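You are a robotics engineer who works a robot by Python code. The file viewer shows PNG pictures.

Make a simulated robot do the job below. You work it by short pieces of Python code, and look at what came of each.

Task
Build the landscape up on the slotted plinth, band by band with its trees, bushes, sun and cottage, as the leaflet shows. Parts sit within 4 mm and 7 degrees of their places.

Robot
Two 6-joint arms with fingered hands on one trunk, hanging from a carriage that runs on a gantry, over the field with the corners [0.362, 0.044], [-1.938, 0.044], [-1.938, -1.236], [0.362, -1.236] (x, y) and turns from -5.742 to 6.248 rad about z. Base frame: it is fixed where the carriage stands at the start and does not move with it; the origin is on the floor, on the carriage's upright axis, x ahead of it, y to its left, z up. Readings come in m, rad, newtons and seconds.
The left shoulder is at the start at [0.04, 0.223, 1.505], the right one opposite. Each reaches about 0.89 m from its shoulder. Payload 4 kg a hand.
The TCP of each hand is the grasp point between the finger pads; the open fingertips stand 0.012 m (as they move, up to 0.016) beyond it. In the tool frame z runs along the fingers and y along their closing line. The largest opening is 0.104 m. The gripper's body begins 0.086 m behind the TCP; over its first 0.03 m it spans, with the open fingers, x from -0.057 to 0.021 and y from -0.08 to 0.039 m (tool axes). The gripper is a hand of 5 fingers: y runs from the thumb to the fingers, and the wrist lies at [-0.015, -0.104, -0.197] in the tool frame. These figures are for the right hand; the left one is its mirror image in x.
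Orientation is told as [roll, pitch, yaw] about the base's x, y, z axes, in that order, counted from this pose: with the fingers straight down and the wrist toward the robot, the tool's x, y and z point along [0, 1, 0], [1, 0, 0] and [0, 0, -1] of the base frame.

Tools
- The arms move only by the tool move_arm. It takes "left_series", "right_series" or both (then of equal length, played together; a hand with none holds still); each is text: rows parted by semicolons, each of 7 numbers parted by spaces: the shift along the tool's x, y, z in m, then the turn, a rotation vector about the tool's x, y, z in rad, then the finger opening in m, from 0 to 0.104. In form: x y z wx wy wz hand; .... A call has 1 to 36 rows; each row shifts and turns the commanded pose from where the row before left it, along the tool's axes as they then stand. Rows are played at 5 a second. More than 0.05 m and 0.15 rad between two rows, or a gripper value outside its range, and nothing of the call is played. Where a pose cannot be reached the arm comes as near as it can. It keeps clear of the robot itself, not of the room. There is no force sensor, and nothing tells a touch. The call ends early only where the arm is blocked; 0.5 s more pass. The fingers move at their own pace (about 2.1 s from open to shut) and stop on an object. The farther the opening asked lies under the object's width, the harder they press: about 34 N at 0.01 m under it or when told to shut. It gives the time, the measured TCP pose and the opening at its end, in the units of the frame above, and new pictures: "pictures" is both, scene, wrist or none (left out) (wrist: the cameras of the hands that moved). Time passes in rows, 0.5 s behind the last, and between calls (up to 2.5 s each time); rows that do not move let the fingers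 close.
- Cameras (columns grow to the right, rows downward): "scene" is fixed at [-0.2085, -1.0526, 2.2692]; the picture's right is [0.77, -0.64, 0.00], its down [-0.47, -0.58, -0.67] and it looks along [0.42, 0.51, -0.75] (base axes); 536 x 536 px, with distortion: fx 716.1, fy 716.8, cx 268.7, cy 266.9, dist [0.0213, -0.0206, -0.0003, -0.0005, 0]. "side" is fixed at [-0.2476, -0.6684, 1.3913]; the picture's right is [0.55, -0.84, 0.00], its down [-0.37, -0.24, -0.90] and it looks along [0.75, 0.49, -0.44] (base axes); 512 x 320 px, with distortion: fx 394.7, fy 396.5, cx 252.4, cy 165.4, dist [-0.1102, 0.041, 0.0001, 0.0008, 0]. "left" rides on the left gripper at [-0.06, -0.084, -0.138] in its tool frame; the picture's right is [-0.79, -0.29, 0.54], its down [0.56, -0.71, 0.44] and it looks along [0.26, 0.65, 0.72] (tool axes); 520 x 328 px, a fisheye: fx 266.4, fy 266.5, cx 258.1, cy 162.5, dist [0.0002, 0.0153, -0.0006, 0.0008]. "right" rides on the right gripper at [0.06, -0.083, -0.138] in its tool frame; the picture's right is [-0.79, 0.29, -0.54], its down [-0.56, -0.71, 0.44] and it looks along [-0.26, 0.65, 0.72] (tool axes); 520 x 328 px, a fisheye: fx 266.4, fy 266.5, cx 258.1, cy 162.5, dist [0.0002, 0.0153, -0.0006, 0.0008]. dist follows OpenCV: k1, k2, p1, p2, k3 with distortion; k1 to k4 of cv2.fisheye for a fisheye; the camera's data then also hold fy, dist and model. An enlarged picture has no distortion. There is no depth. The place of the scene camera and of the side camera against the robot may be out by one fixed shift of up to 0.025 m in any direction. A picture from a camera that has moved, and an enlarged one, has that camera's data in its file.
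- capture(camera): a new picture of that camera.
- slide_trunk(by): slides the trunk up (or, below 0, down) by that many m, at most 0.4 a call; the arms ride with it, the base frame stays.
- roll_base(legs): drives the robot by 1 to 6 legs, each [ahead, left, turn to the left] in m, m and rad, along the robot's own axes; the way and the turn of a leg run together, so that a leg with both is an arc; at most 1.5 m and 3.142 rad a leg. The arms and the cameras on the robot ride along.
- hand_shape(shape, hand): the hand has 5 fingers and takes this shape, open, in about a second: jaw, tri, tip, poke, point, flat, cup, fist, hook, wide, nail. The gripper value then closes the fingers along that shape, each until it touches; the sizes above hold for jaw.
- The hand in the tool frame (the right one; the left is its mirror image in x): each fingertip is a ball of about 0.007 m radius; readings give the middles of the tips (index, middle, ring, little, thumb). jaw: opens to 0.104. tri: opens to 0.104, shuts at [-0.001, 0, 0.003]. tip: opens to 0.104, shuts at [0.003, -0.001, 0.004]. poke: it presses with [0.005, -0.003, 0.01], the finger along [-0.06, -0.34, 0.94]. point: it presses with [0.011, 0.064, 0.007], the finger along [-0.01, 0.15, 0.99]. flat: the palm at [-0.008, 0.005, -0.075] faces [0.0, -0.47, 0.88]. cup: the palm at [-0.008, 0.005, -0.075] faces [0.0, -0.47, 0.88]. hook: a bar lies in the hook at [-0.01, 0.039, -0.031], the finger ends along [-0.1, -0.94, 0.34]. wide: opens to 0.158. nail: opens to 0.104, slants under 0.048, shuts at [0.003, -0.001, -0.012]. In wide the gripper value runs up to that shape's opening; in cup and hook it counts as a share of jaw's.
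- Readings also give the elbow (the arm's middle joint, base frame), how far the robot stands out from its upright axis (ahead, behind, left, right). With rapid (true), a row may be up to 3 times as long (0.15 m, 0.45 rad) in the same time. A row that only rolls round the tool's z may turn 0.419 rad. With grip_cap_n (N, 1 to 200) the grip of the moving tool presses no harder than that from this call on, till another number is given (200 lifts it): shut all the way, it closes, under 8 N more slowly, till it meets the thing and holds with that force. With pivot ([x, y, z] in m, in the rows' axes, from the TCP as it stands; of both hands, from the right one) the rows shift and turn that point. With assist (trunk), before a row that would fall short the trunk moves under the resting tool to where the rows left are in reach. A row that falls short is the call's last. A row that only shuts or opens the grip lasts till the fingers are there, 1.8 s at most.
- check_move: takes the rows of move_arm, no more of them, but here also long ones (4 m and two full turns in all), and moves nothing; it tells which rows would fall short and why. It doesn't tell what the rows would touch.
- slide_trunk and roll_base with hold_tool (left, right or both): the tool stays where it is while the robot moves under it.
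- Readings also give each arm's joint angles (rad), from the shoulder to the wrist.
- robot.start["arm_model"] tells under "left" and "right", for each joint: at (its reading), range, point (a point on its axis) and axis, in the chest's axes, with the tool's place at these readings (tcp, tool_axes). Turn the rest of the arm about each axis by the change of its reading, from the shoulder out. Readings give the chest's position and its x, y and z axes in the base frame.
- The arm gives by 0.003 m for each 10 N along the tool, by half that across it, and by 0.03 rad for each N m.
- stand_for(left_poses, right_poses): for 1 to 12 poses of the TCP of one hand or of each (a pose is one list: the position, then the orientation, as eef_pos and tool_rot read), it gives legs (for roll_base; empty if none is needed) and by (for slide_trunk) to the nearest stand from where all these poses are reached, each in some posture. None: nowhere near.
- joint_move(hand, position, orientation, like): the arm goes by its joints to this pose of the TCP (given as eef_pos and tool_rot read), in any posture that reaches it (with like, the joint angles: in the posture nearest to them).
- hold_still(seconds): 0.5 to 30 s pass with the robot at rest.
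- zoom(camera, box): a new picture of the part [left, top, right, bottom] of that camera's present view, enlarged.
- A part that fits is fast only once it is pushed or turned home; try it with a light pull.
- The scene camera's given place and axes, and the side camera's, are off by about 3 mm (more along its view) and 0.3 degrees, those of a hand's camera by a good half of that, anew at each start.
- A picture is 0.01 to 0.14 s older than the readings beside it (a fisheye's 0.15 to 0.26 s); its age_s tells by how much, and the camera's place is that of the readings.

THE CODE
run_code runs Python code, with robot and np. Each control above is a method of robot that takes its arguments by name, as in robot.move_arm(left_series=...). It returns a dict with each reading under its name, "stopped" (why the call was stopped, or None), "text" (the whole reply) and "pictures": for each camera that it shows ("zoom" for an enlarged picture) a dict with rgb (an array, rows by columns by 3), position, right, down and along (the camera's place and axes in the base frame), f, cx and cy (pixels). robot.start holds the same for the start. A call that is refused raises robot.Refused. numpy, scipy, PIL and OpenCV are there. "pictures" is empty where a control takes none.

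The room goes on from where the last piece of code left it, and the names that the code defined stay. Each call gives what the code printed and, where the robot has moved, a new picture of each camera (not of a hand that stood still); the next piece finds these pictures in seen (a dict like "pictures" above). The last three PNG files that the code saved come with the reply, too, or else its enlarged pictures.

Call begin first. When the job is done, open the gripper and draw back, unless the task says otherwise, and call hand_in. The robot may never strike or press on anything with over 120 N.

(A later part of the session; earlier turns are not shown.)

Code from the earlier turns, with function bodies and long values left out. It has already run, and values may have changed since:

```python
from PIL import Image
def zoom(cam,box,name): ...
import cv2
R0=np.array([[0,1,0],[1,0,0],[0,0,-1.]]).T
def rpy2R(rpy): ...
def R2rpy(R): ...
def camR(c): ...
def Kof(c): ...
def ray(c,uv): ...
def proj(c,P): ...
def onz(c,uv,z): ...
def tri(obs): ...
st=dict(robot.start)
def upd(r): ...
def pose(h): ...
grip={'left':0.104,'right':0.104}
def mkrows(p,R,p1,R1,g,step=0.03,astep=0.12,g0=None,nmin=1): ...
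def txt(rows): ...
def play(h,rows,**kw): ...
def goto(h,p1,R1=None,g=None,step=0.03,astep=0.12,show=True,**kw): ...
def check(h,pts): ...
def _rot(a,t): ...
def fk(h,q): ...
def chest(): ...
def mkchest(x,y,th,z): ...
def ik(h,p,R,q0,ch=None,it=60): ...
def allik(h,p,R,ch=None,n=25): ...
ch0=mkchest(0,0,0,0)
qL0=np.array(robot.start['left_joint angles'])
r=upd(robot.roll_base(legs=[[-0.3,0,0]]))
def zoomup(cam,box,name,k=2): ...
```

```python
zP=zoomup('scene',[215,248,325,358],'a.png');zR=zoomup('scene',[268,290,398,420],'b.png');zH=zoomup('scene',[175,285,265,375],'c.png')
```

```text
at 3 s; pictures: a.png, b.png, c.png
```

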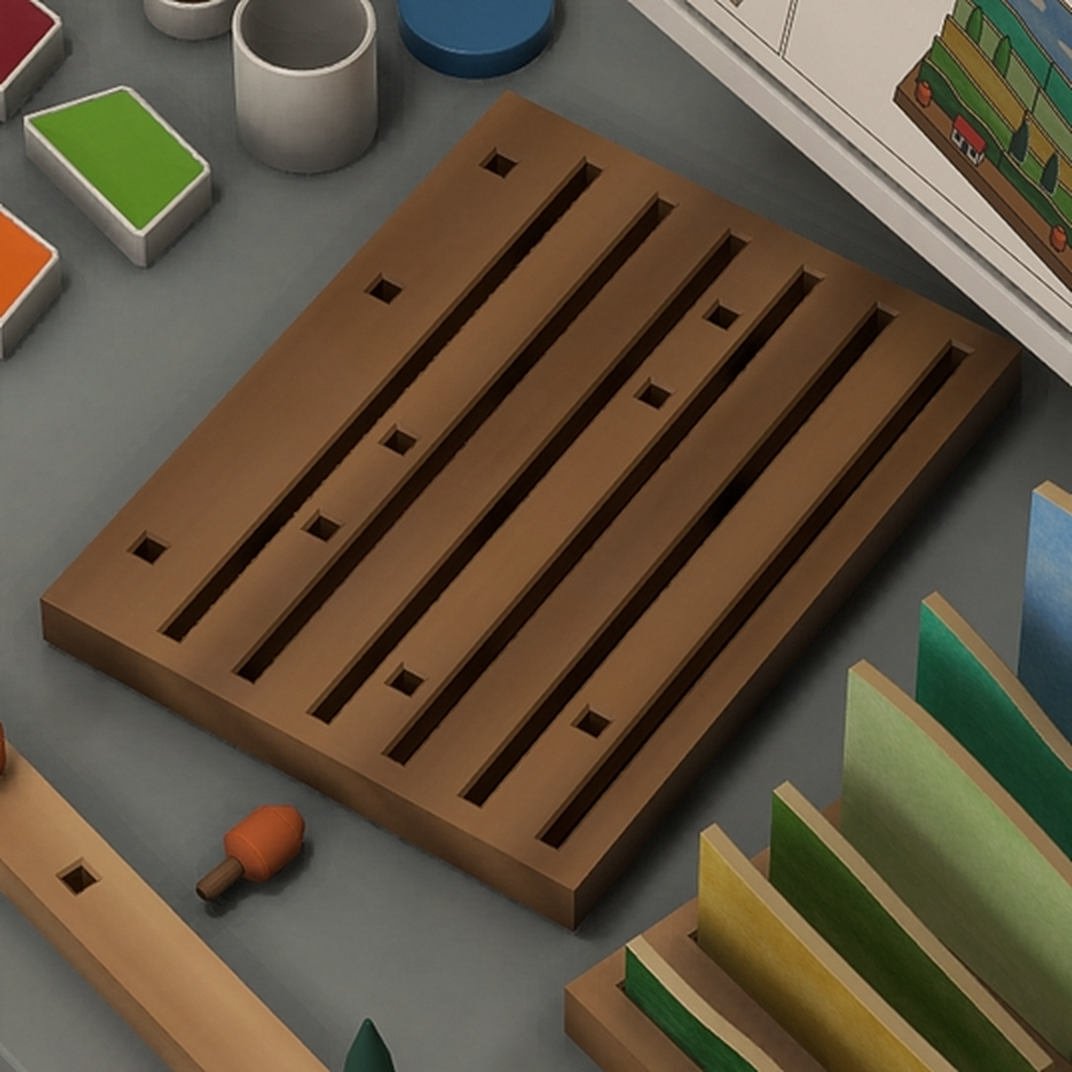

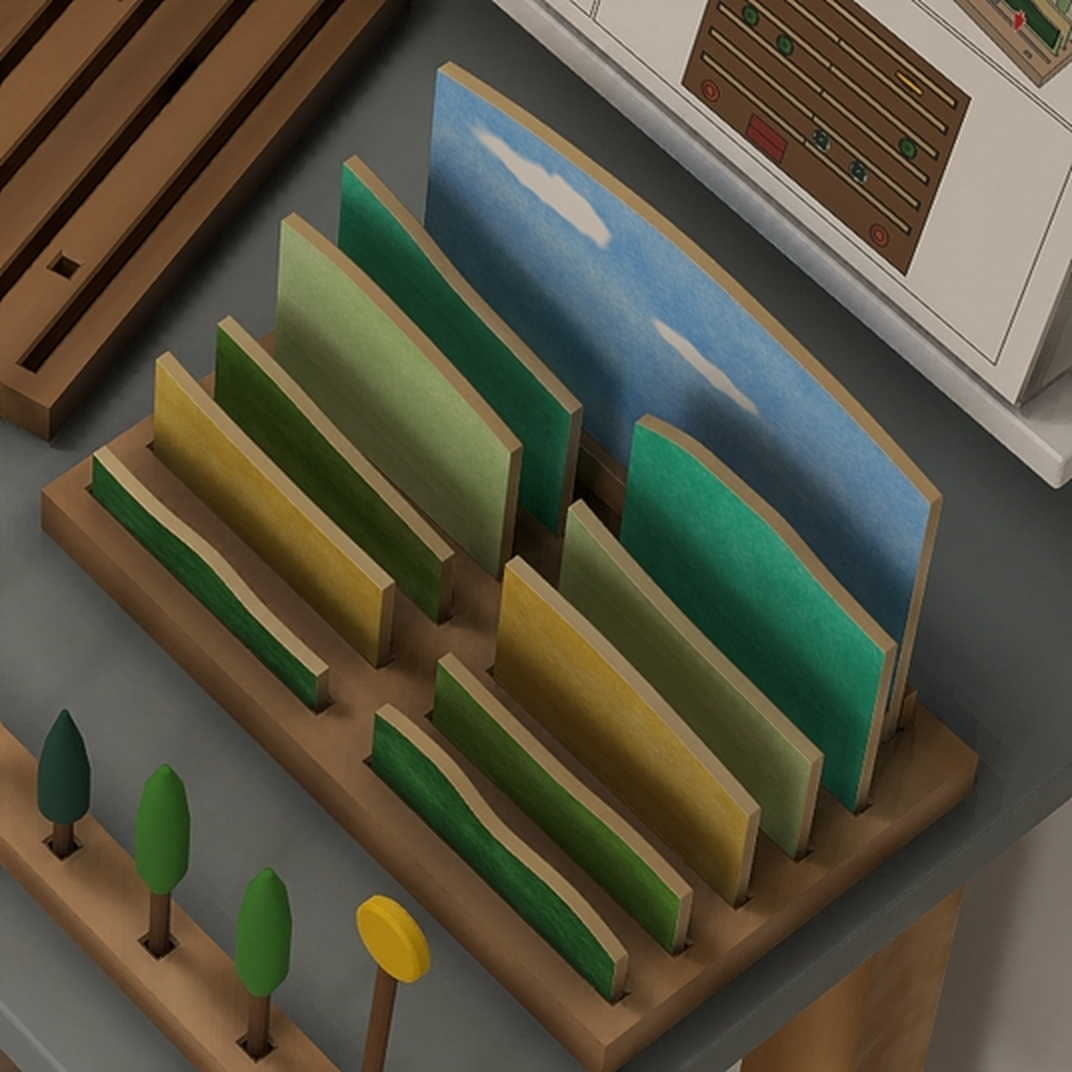

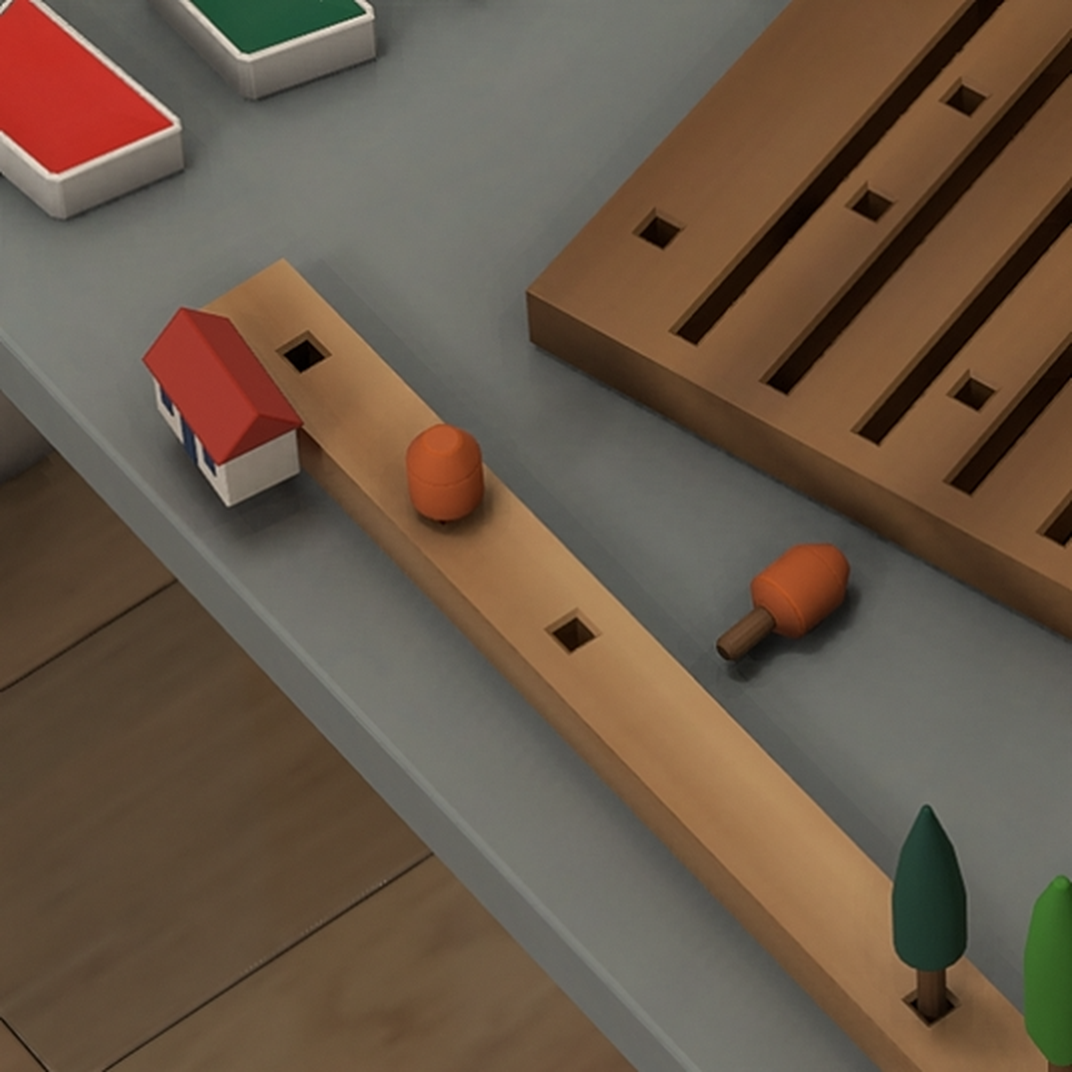

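```python
qR=np.array(st['right_joint angles'])
# candidate parking poses for right arm (chest frame)
qR0=np.array([0.38,0.391,0,1.473,-0.401,-1.215,0.038])
print('mirror test',fk('right',qR0)[0],R2rpy(fk('right',qR0)[1]))
for q in ([0.38,0.391,0,1.473,-0.401,-1.215,0.038],[0.38,0.391,0,1.473,0.401,-1.215,-0.038],[0.38,0.391,0,1.473,0.401,-1.215,0.038]):
    print(q,fk('right',np.array(q))[0],R2rpy(fk('right',np.array(q))[1]))
for s in allik('right',[0.592,-0.424,-0.422],R0,ch0): print(s['q'],round(s['sv'],4),round(s['marg'],2),s['pts'][2],round(s['det'],5))
for yaw in (0.3,0.6,0.9,1.26):
  for dz in(-0.55,):
    print('left yaw',yaw,'dz',dz,' cols y=-0.1..0.5')
    for x in (0.25,0.35,0.45,0.55,0.65):
        row=[]
        for y in(0.0,0.1,0.2,0.3,0.4,0.5,0.6):
            s=ik('left',[x,y,dz],rpy2R([0,0,yaw]),qL0,ch0,it=100)
            row.append('%.3f/%.1f'%(s['sv'],s['marg']) if s['err']<1e-3 else '   --    ')
        print(x,' '.join(row))
```

```text
mirror test [ 0.5597 -0.5665 -0.3284] [-0.7168 -0.0988 -0.2643]
[0.38, 0.391, 0, 1.473, -0.401, -1.215, 0.038] [ 0.5597 -0.5665 -0.3284] [-0.7168 -0.0988 -0.2643]
[0.38, 0.391, 0, 1.473, 0.401, -1.215, -0.038] [ 0.5919 -0.425  -0.4217] [-0.0009  0.0002 -0.0018]
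[0.38, 0.391, 0, 1.473, 0.401, -1.215, 0.038] [ 0.5929 -0.4224 -0.421 ] [ 0.0448  0.0015 -0.0625]
[ 0.3976  0.6252  0.      1.239  -2.434   1.0608  2.9215] 0.1071 0.08 [ 0.1759 -0.4244 -0.2456] 0.00092
[ 0.3799  0.3894  0.      1.4734  0.4012 -1.2151 -0.0393] 0.1316 0.79 [ 0.1862 -0.3536 -0.2845] -0.00092
left yaw 0.3 dz -0.55  cols y=-0.1..0.5
0.25    --        --        --     0.115/0.4 0.094/0.4 0.046/0.3 0.011/0.3
0.35    --        --     0.105/0.0 0.122/0.4 0.127/0.6 0.098/0.7 0.063/0.7
0.45    --        --     0.111/0.1 0.126/0.4 0.131/0.7 0.113/0.9 0.080/1.1
0.55    --        --     0.108/0.2 0.121/0.4 0.127/0.6 0.101/0.8 0.049/0.7
0.65    --     0.056/0.1 0.074/0.2 0.080/0.4 0.065/0.6    --        --    
left yaw 0.6 dz -0.55  cols y=-0.1..0.5
0.25    --        --        --     0.103/0.3 0.108/0.4 0.076/0.4 0.042/0.3
0.35    --        --        --     0.115/0.3 0.125/0.7 0.119/0.7 0.085/0.7
0.45    --        --     0.107/0.1 0.120/0.3 0.129/0.6 0.128/0.9 0.099/1.0
0.55    --        --     0.105/0.1 0.114/0.3 0.119/0.6 0.111/0.7 0.064/0.7
0.65    --     0.036/0.1 0.063/0.2 0.069/0.4 0.056/0.5    --        --    
left yaw 0.9 dz -0.55  cols y=-0.1..0.5
0.25    --        --        --     0.104/0.2 0.117/0.5 0.101/0.4 0.073/0.4
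0.35    --        --        --     0.117/0.2 0.126/0.6 0.129/0.8 0.111/0.8
0.45    --        --     0.115/0.0 0.124/0.3 0.130/0.5 0.132/0.8 0.116/1.0
0.55    --        --     0.107/0.1 0.113/0.3 0.114/0.5 0.102/0.7 0.061/0.7
0.65    --        --     0.038/0.2 0.050/0.3 0.035/0.4    --        --    
left yaw 1.26 dz -0.55  cols y=-0.1..0.5
0.25    --        --        --     0.115/0.1 0.123/0.5 0.112/0.6 0.094/0.5
0.35    --        --        --     0.128/0.2 0.133/0.5 0.130/0.7 0.120/0.9
0.45    --        --     0.126/0.0 0.133/0.2 0.134/0.5 0.129/0.7 0.109/0.9
0.55    --        --     0.095/0.1 0.105/0.3 0.103/0.5 0.086/0.6 0.038/0.4
0.65    --        --        --        --        --        --        --
at 3 s; pictures: none, as the robot has not moved
```

```python
def jmove(h,p,R,like):
    r=upd(robot.joint_move(hand=h,position=[float(x) for x in p],orientation=[float(x) for x in R2rpy(R)],like=[float(x) for x in like]))
    print(h,'at',st[h+'_eef_pos'],st[h+'_tool_rot'],'q',st[h+'_joint angles'],'elbow',st[h+'_elbow']);return r
qR0=qL0.copy()
s=ik('right',[0.15,-0.3,1.0],R0,qR0);print(s)
jmove('right',[0.15,-0.3,1.0],R0,s['q'])
print(st['trunk travel left (down, up)'])
```

```text
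{'q': array([-0.0935,  0.1035,  0.    ,  1.8793,  0.084 , -1.1388,  0.0346]), 'err': np.float64(7.995030425211111e-07), 'sv': np.float64(0.12802677141287258), 'marg': np.float64(0.5049659727220611), 'pts': array([[-0.2625, -0.1529,  1.5036],
       [-0.2625, -0.2236,  1.5036],
       [-0.2643, -0.2591,  1.16  ],
       [-0.1613, -0.2591,  1.1515],
       [ 0.0456, -0.315 ,  1.1973],
       [ 0.0787, -0.315 ,  1.1534]]), 'det': np.float64(-0.0007175609159406207)}
right at [0.1495, -0.2989, 0.9999] [0.002, -0.001, 0.003] q [-0.093, 0.105, 0.0, 1.874, 0.087, -1.134, 0.033] elbow [-0.2669, -0.2592, 1.1606]
[-0.758, 0.042]
at 6 s; pictures: scene, right, side
```

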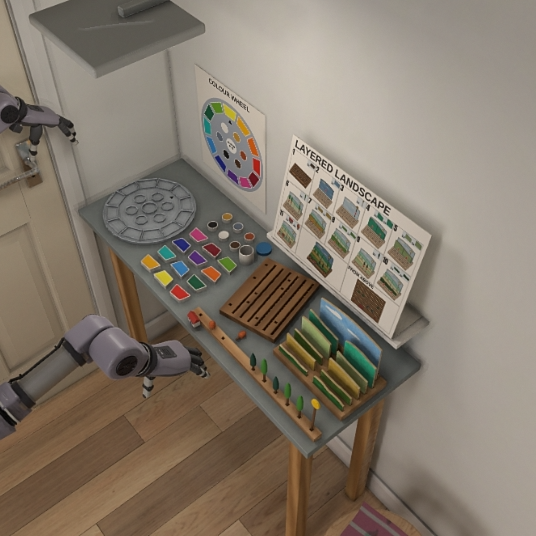

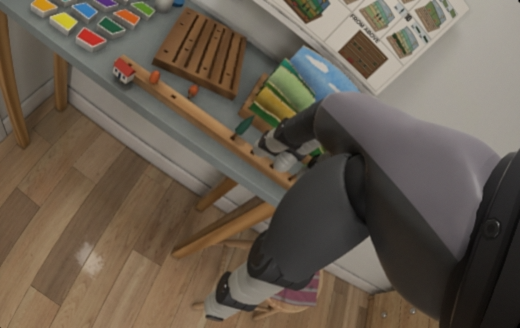

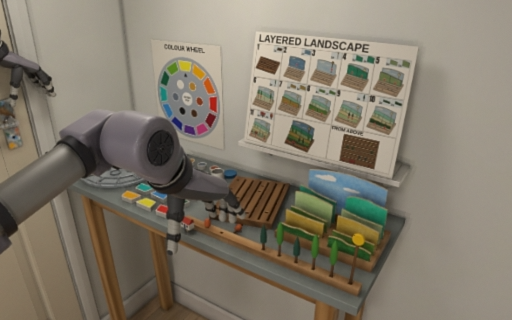

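```python
r=upd(robot.roll_base(legs=[[0,0,-0.61]]))
print(r['text'])
```

```text
time: 8.0
left_eef_pos: [0.4256, 0.0126, 1.0835]
left_tool_rot: [0.001, -0.001, -0.605]
left_opening: 0.1036
left_shape: jaw
left_fingertips: [[-0.0102, 0.0582, 0.0023], [0.0095, 0.059, 0.0047], [0.0311, 0.0585, 0.0009], [0.055, 0.0546, -0.018], [0.0007, -0.0587, 0.0019]]
left_joint angles: [0.38, 0.391, 0.0, 1.471, 0.401, -1.215, -0.04]
left_elbow: [0.052, 0.1863, 1.2214]
right_eef_pos: [-0.1007, -0.503, 1.0003]
right_tool_rot: [0.001, 0.0, -0.603]
right_opening: 0.104
right_shape: jaw
right_fingertips: [[0.0112, 0.0581, 0.003], [-0.0102, 0.0591, 0.0048], [-0.0312, 0.0594, 0.0], [-0.0551, 0.0546, -0.0184], [0.0002, -0.0585, 0.0019]]
right_joint angles: [-0.093, 0.106, 0.0, 1.874, 0.089, -1.134, 0.035]
right_elbow: [-0.4227, -0.2345, 1.1634]
trunk travel left (down, up): [-0.758, 0.042]
robot x, y, heading: [-0.3001, -0.0022, -0.607]
stands out: [0.668, 0.094, 0.487, 0.362]
chest position: [-0.3014, 0.0003, 1.505]
chest axes: [[0.8228, -0.5684, 0.0], [0.5684, 0.8228, 0.0], [0.0, 0.0, 1.0]]
at 8 s; pictures: scene, right, left, side
```

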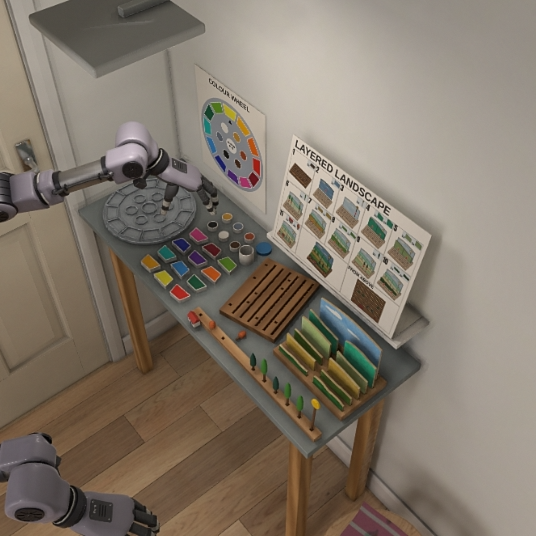

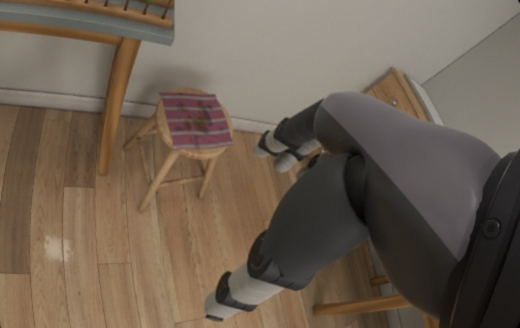

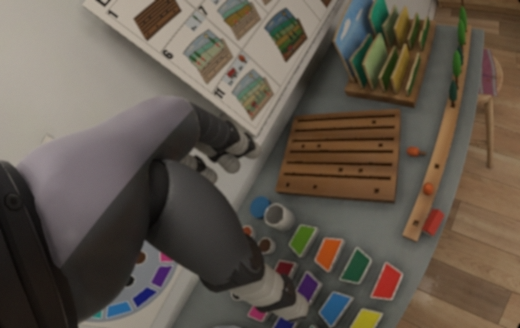

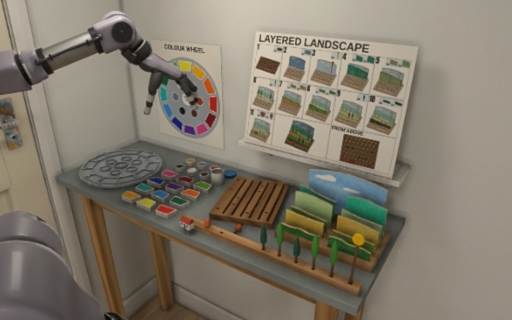

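```python
import pickle
VIEWS=[]
def zv(cam,box,name=None,k=2,tag=''):
    r=robot.zoom(camera=cam,box=[int(round(b)) for b in box]);z=dict(r['pictures']['zoom']);z['cam']=cam;z['box']=box;z['tag']=tag
    z['st']={k_:st[k_] for k_ in st if k_!='text' and k_!='arm_model'}
    z['id']=len(VIEWS);VIEWS.append(z)
    if name:
        im=Image.fromarray(z['rgb']);im.resize((int(im.width*k),int(im.height*k)),Image.LANCZOS).save(name)
    return z
v0=zv('scene',[215,248,325,358]);v1=zv('side',[205,170,300,230],'a.png');v2=zv('left',[255,100,430,210],'b.png')
v3=zv('side',[230,130,420,249],'c.png')
print({k:v for k,v in v2.items() if k not in('rgb','st')})
print({k:v for k,v in seen['left'].items() if k not in('rgb','st')})
```

```text
{'position': array([0.3235, 0.0112, 1.2223]), 'right': array([-0.6849, -0.4845, -0.5441]), 'down': array([-0.2638,  0.8611, -0.4346]), 'along': array([ 0.6791, -0.1541, -0.7176]), 'f': 667.9, 'cx': 7.9, 'cy': 282.9, 'age_s': 0.245, 'cam': 'left', 'box': [255, 100, 430, 210], 'tag': '', 'id': 2}
{'position': array([0.3235, 0.0112, 1.2223]), 'right': array([-0.6849, -0.4845, -0.5441]), 'down': array([-0.2638,  0.8611, -0.4346]), 'along': array([ 0.6791, -0.1541, -0.7176]), 'f': 266.4, 'cx': 258.1, 'cy': 162.5, 'fy': 266.5, 'dist': array([ 0.0002,  0.0153, -0.0006,  0.0008]), 'model': 'fisheye', 'age_s': 0.245}
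at 8 s; pictures: a.png, b.png, c.png
```

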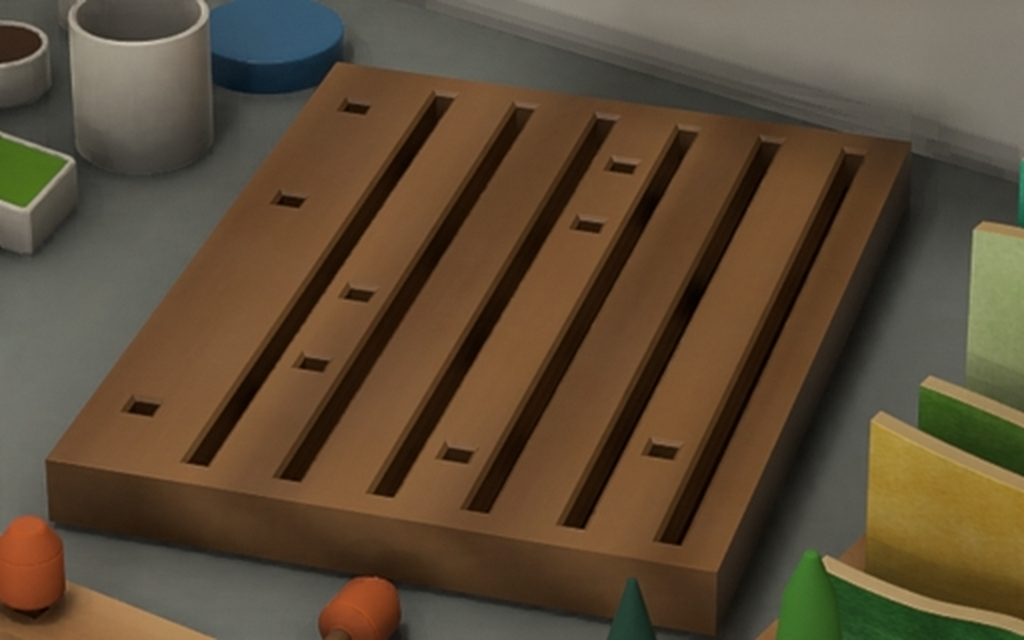

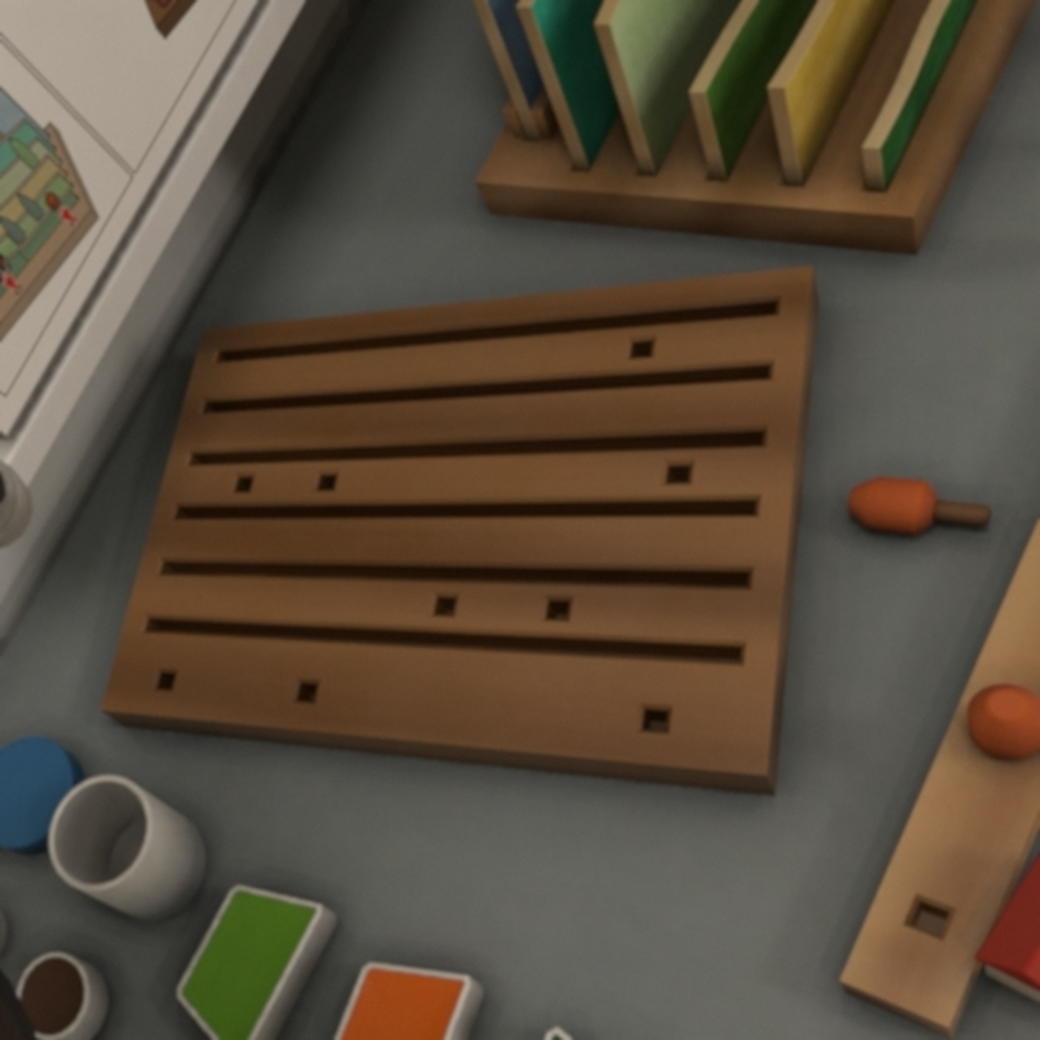

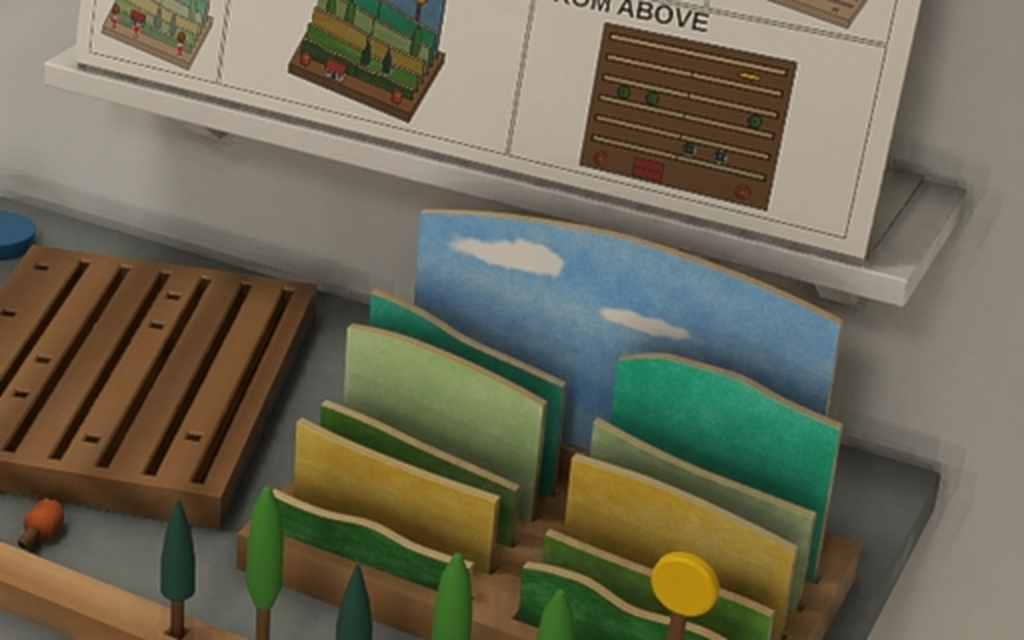

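```python
def d2(p,k=2): return ((p[0]-0.5*(k-1))/k,(p[1]-0.5*(k-1))/k)
names=['bushL','cot','bushR','fir1','fir2','pop1','pop2','pop3','sun','FL','BL','BR','FR']
o0=[(498,163),(384,290),(149,548),(398,440),(321,526),(721,315),(653,394),(405,680),(592,721),(509,90),(1021,347),(576,891),(41,599)]
o1=[(355,106),(289,200),(142,406),(357,293),(312,362),(623,164),(589,224),(457,453),(662,449),(337,62),(910,142),(718,571),(47,461)]
o2=[(166,681),(307,692),(656,719),(446,605),(559,609),(244,484),(327,482),(679,473),(641,349),(103,708),(202,332),(812,266),(770,779)]
for n,a,b,c in zip(names,o0,o1,o2):
    P01=tri([(v0,d2(a)),(v1,d2(b))]);P=tri([(v0,d2(a)),(v1,d2(b)),(v2,d2(c))])
    print(n,P01,P)
v4=zv('scene',[255,215,345,305],'a.png');v5=zv('scene',[350,290,440,380],'b.png')
```

```text
bushL (array([ 0.607 , -0.0542,  0.8335]), [0.0028, 0.0028]) (array([ 0.6052, -0.0541,  0.8325]), [0.0032, 0.0037, 0.0039])
cot (array([ 0.5541, -0.0696,  0.8325]), [0.0026, 0.0026]) (array([ 0.5524, -0.0695,  0.8319]), [0.0028, 0.0035, 0.0035])
bushR (array([ 0.4506, -0.0995,  0.8313]), [0.0024, 0.0024]) (array([ 0.4486, -0.0996,  0.8315]), [0.0024, 0.0034, 0.0031])
fir1 (array([ 0.5238, -0.1134,  0.8325]), [0.0027, 0.0027]) (array([ 0.522 , -0.1132,  0.8319]), [0.0028, 0.0036, 0.0036])
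fir2 (array([ 0.4897, -0.1234,  0.8323]), [0.0027, 0.0027]) (array([ 0.488 , -0.123 ,  0.8317]), [0.0027, 0.0037, 0.0035])
pop1 (array([ 0.6175, -0.1367,  0.835 ]), [0.003, 0.003]) (array([ 0.6172, -0.1351,  0.832 ]), [0.0032, 0.0043, 0.0045])
pop2 (array([ 0.5859, -0.1457,  0.8339]), [0.0029, 0.0029]) (array([ 0.5851, -0.1444,  0.8315]), [0.0031, 0.0041, 0.0042])
pop3 (array([ 0.4745, -0.1778,  0.8325]), [0.0028, 0.0028]) (array([ 0.4735, -0.1767,  0.8309]), [0.0027, 0.004, 0.0037])
sun (array([ 0.503 , -0.2192,  0.833 ]), [0.0028, 0.0028]) (array([ 0.5024, -0.2177,  0.8305]), [0.0028, 0.0041, 0.0041])
FL (array([ 0.627 , -0.0342,  0.8329]), [0.0025, 0.0025]) (array([ 0.624 , -0.0353,  0.8331]), [0.0034, 0.0031, 0.004])
BL (array([ 0.6726, -0.1965,  0.8346]), [0.0028, 0.0028]) (array([ 0.6733, -0.1945,  0.8308]), [0.0031, 0.0042, 0.0044])
BR (array([ 0.4652, -0.2578,  0.8331]), [0.0025, 0.0025]) (array([ 0.4649, -0.256 ,  0.8302]), [0.0025, 0.004, 0.0042])
FR (array([ 0.4187, -0.0947,  0.8307]), [0.0025, 0.0025]) (array([ 0.4166, -0.0945,  0.8306]), [0.0023, 0.0038, 0.0036])
at 8 s; pictures: a.png, b.png
```

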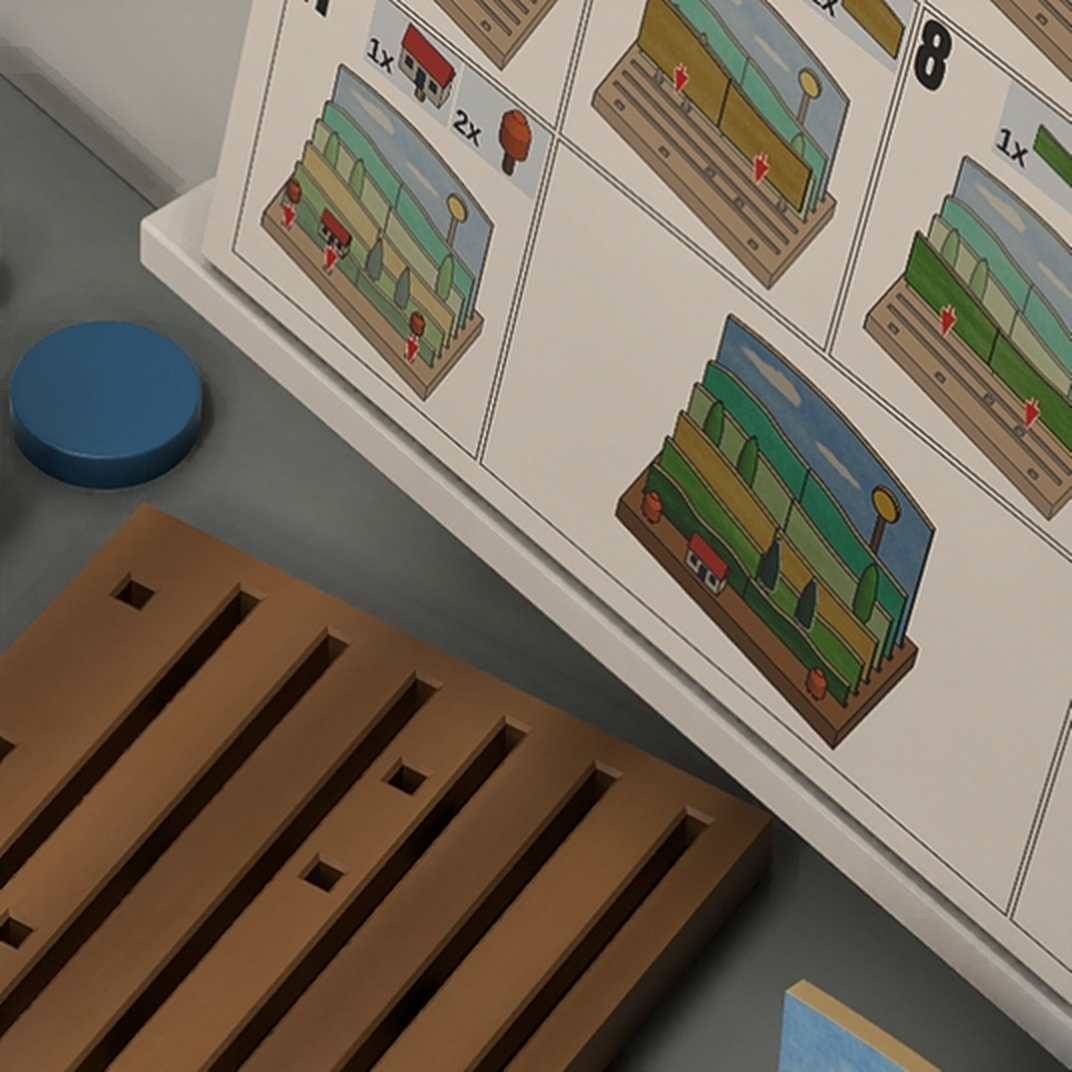

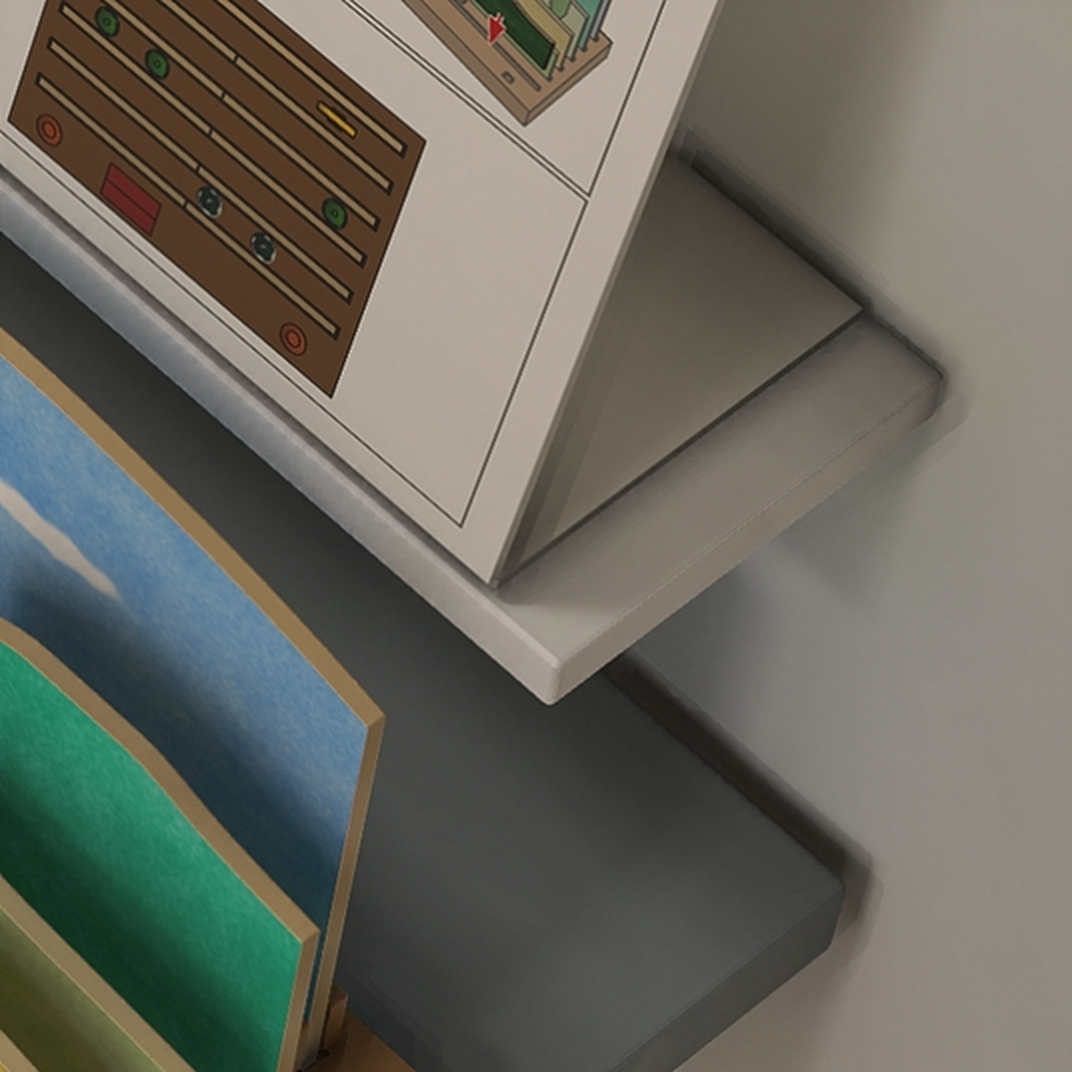

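```python
for n,(va,a),(vb,b) in [('ledge top left front',(v4,(141,221)),(v3,(46,62))),('ledge bot left front',(v4,(141,263)),(v3,(46,82))),
 ('ledge top right front',(v5,(556,660)),(v3,(907,281))),('ledge bot right front',(v5,(551,706)),(v3,(903,305))),('ledge top right back',(v5,(942,374)),(v3,(966,190))),
 ('leaflet BR',(v5,(493,584)),(v3,(864,257))),('leaflet BL',(v4,(202,256)),(v3,(77,64))),('table back right',(v5,(843,884)),(v3,(938,474))),('sky TR front',(v5,(367,727)),(v3,(838,324))),('sky TL',(v4,(786,991)),(v3,(420,214)))]:
    print(n,tri([(va,d2(a)),(vb,d2(b))]))
zR['cam']='scene'
print('sky BR at rack',tri([(zR,d2((886,740))),(v3,d2((815,560)))]))
print('plinth bottom BR',tri([(v0,d2((574,931))),(v1,d2((716,636)))]),'FR',tri([(v0,d2((43,638))),(v1,d2((50,522)))]))
```

```text
ledge top left front (array([ 0.6027, -0.0629,  0.963 ]), [0.0028, 0.0028])
ledge bot left front (array([ 0.6016, -0.0638,  0.9517]), [0.0025, 0.0025])
ledge top right front (array([ 0.6031, -0.5169,  0.9637]), [0.0033, 0.0033])
ledge bot right front (array([ 0.6022, -0.518 ,  0.952 ]), [0.0025, 0.0025])
ledge top right back (array([ 0.7088, -0.5172,  0.9643]), [0.0029, 0.0029])
leaflet BR (array([ 0.6036, -0.4984,  0.9691]), [0.0022, 0.0022])
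leaflet BL (array([ 0.6045, -0.0816,  0.9656]), [0.0031, 0.0031])
table back right (array([ 0.6998, -0.5314,  0.8156]), [0.003, 0.003])
sky TR front (array([ 0.5733, -0.4985,  0.9501]), [0.0024, 0.0024])
sky TL (array([ 0.5741, -0.3003,  0.9484]), [0.0027, 0.0027])
sky BR at rack (array([ 0.5736, -0.5027,  0.8318]), [0.0064, 0.0064])
plinth bottom BR (array([ 0.4654, -0.2573,  0.8147]), [0.0028, 0.0028]) FR (array([ 0.4192, -0.0938,  0.8125]), [0.0028, 0.0028])
at 8 s; pictures: none, as the robot has not moved
```

```python
def setgrip(h,g,n=1,**kw):
    r=play(h,[[0,0,0,0,0,0,g]]*n,**kw);return r
def shape(h,s):
    r=upd(robot.hand_shape(shape=s,hand=h));grip[h]=0.104;return r
goto('left',[0.40,0.0,1.085],rpy2R([0,0,-0.785]))
ims=[]
for s_ in('jaw','tri','tip'):
    if s_!='jaw': shape('left',s_)
    for g in(0.025,0.0):
        setgrip('left',g);print(s_,g,st['left_opening'],st['left_fingertips'])
        z=zv('side',[95,10,210,125]);ims.append(z['rgb'][:,96:416])
        if g==0.025: pass
im=np.vstack([np.hstack(ims[0::2]),np.hstack(ims[1::2])]);Image.fromarray(im).resize((1440,960),Image.LANCZOS).save('a.png')
print(z['f'])
```

```text
left at [0.3993 0.0002 1.0843] err [-0.7  0.2 -0.7] rot err deg [ 0.24 -0.32  0.11] open 0.1036
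jaw 0.025 0.0257 [[-0.0077, 0.0192, 0.0035], [0.01, 0.0196, 0.0035], [0.0285, 0.0201, -0.0001], [0.0466, 0.0207, -0.012], [0.0004, -0.0198, 0.0028]]
jaw 0.0 0.0002 [[-0.0067, 0.006, 0.0035], [0.0101, 0.0041, 0.0022], [0.026, 0.0036, 0.001], [0.0436, 0.0046, -0.012], [0.0006, -0.0016, 0.0023]]
tri 0.025 0.0235 [[-0.008, 0.0185, 0.0042], [0.0101, 0.0191, 0.0034], [0.0262, -0.0067, -0.0564], [0.0417, -0.009, -0.0617], [-0.0008, -0.02, 0.003]]
tri 0.0 0.0 [[-0.0059, 0.0044, 0.0041], [0.0101, 0.0028, 0.0023], [0.0262, -0.0067, -0.0564], [0.0417, -0.009, -0.0617], [0.0001, -0.0051, 0.0021]]
tip 0.025 0.0221 [[-0.0072, 0.0175, 0.0044], [0.0097, -0.0046, -0.0471], [0.0268, -0.007, -0.055], [0.0418, -0.0101, -0.0621], [-0.0002, -0.0205, 0.0029]]
tip 0.0 0.0001 [[-0.0049, 0.0006, 0.002], [0.0098, -0.0038, -0.0473], [0.0254, -0.0071, -0.0562], [0.0421, -0.0108, -0.063], [0.0011, -0.0069, 0.0026]]
1055.1
at 21 s; pictures: scene, left, side, a.png
```

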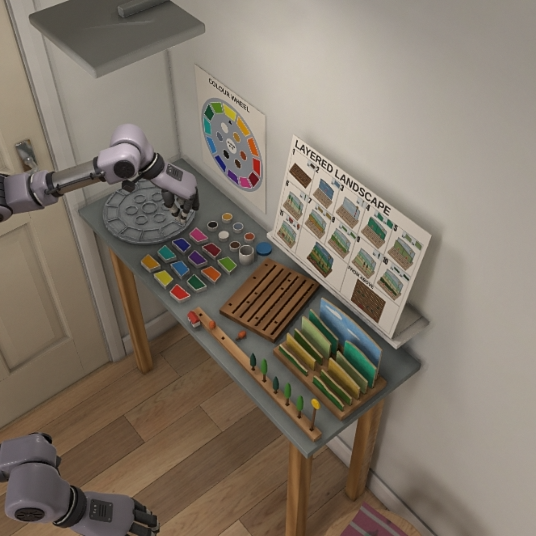

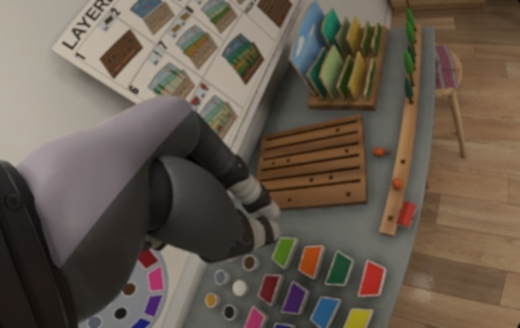

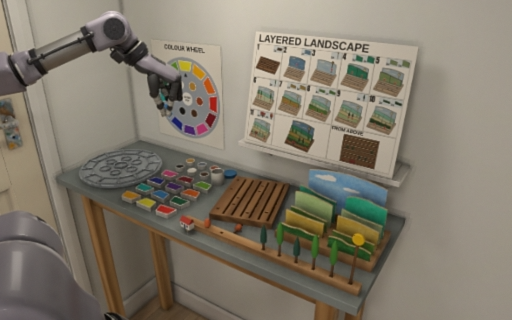

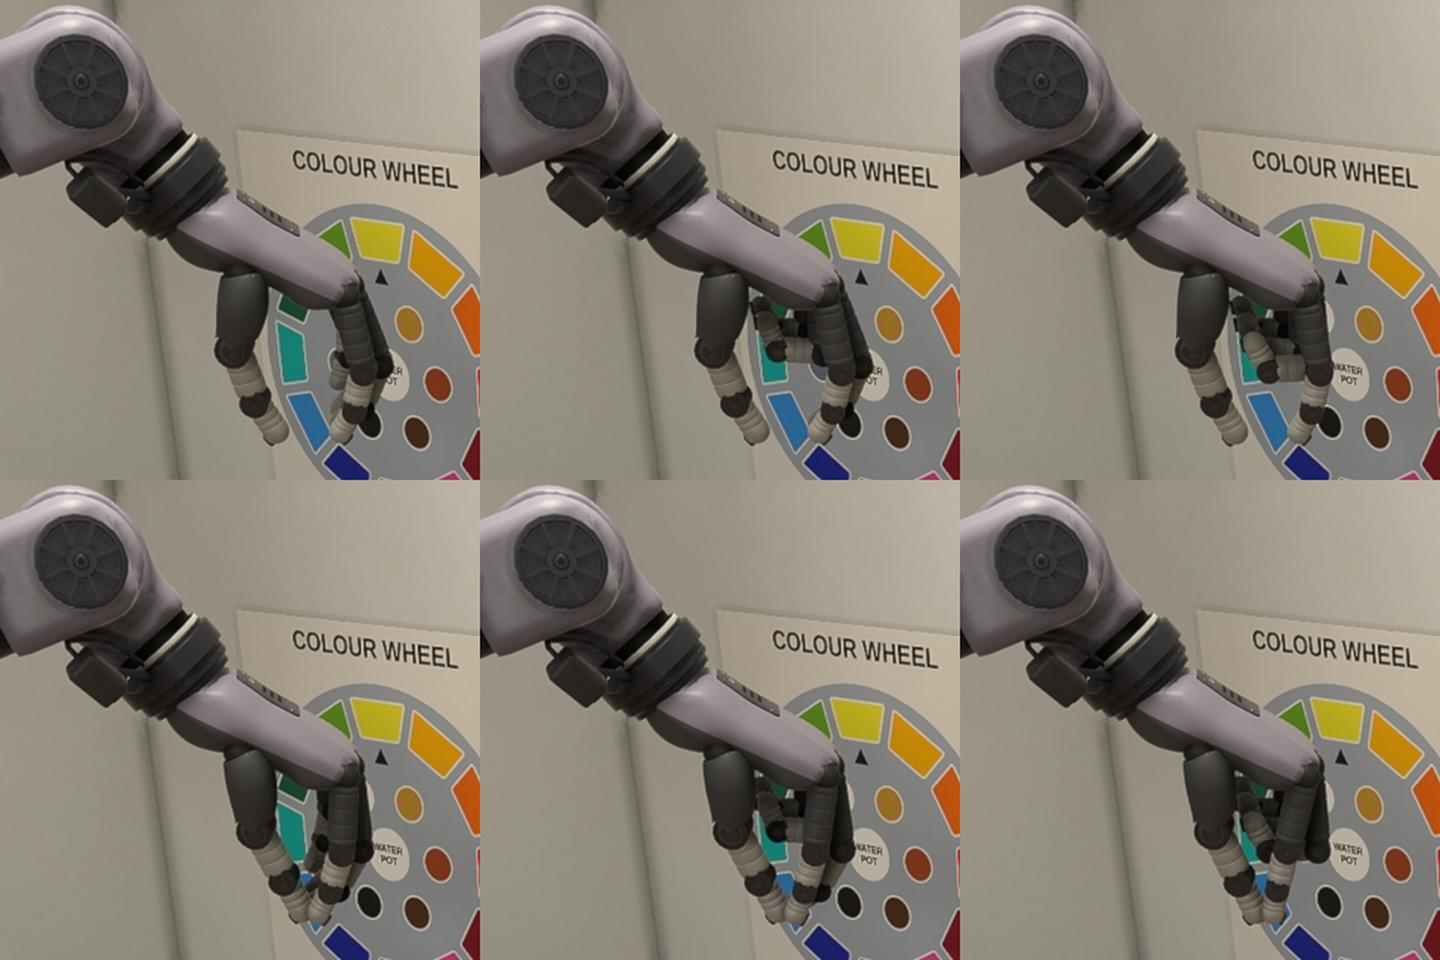

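```python
def rectify(c,O,U,V,ur,vr,res,grid=None,img=None):
    us=np.arange(ur[0],ur[1],res);vs=np.arange(vr[0],vr[1],res)
    uu,vv=np.meshgrid(us,vs);P=np.array(O)+uu[...,None]*np.array(U)+vv[...,None]*np.array(V)
    uv=proj(c,P.reshape(-1,3)).reshape(len(vs),len(us),2).astype(np.float32)
    im=cv2.remap(c['rgb'] if img is None else img,uv[...,0],uv[...,1],cv2.INTER_CUBIC)
    if grid:
        im=np.ascontiguousarray(im);ov=im.copy()
        for u in np.arange(np.ceil(ur[0]/grid)*grid,ur[1],grid):
            x=int(round((u-ur[0])/res));cv2.line(ov,(x,0),(x,im.shape[0]),(0,255,255),1)
        for v in np.arange(np.ceil(vr[0]/grid)*grid,vr[1],grid):
            y=int(round((v-vr[0])/res));cv2.line(ov,(0,y),(im.shape[1],y),(0,255,255),1)
        im=cv2.addWeighted(im,0.75,ov,0.25,0)
        for u in np.arange(np.ceil(ur[0]/grid)*grid,ur[1],grid):
            cv2.putText(im,'%d'%round(u*1000),(int(round((u-ur[0])/res))-10,10),0,0.33,(255,255,0),1)
        for v in np.arange(np.ceil(vr[0]/grid)*grid,vr[1],grid):
            cv2.putText(im,'%d'%round(v*1000),(0,int(round((v-vr[0])/res))+3),0,0.33,(255,255,0),1)
    return im
def save(im,name='a.png'): Image.fromarray(np.ascontiguousarray(im)).save(name)
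shape('left','tri');ims=[]
for g in(0.016,0.005):
    setgrip('left',g);print(st['left_opening'],st['left_fingertips'])
    z=zv('side',[125,50,205,120]);p,R=pose('left')
    ims.append(rectify(z,p,R[:,1],R[:,2],(-0.07,0.06),(-0.12,0.025),0.0002,grid=0.01))
save(np.hstack(ims))
```

```text
0.0144 [[-0.0082, 0.0148, 0.0038], [0.0101, 0.0148, 0.0041], [0.0258, -0.0068, -0.055], [0.0425, -0.0099, -0.0608], [0.0001, -0.0154, 0.0035]]
0.0037 [[-0.0067, 0.0105, 0.0043], [0.0099, 0.01, 0.0039], [0.0262, -0.007, -0.056], [0.0419, -0.0099, -0.0626], [-0.0002, -0.0096, 0.0031]]
at 25 s; pictures: scene, left, side, a.png
```

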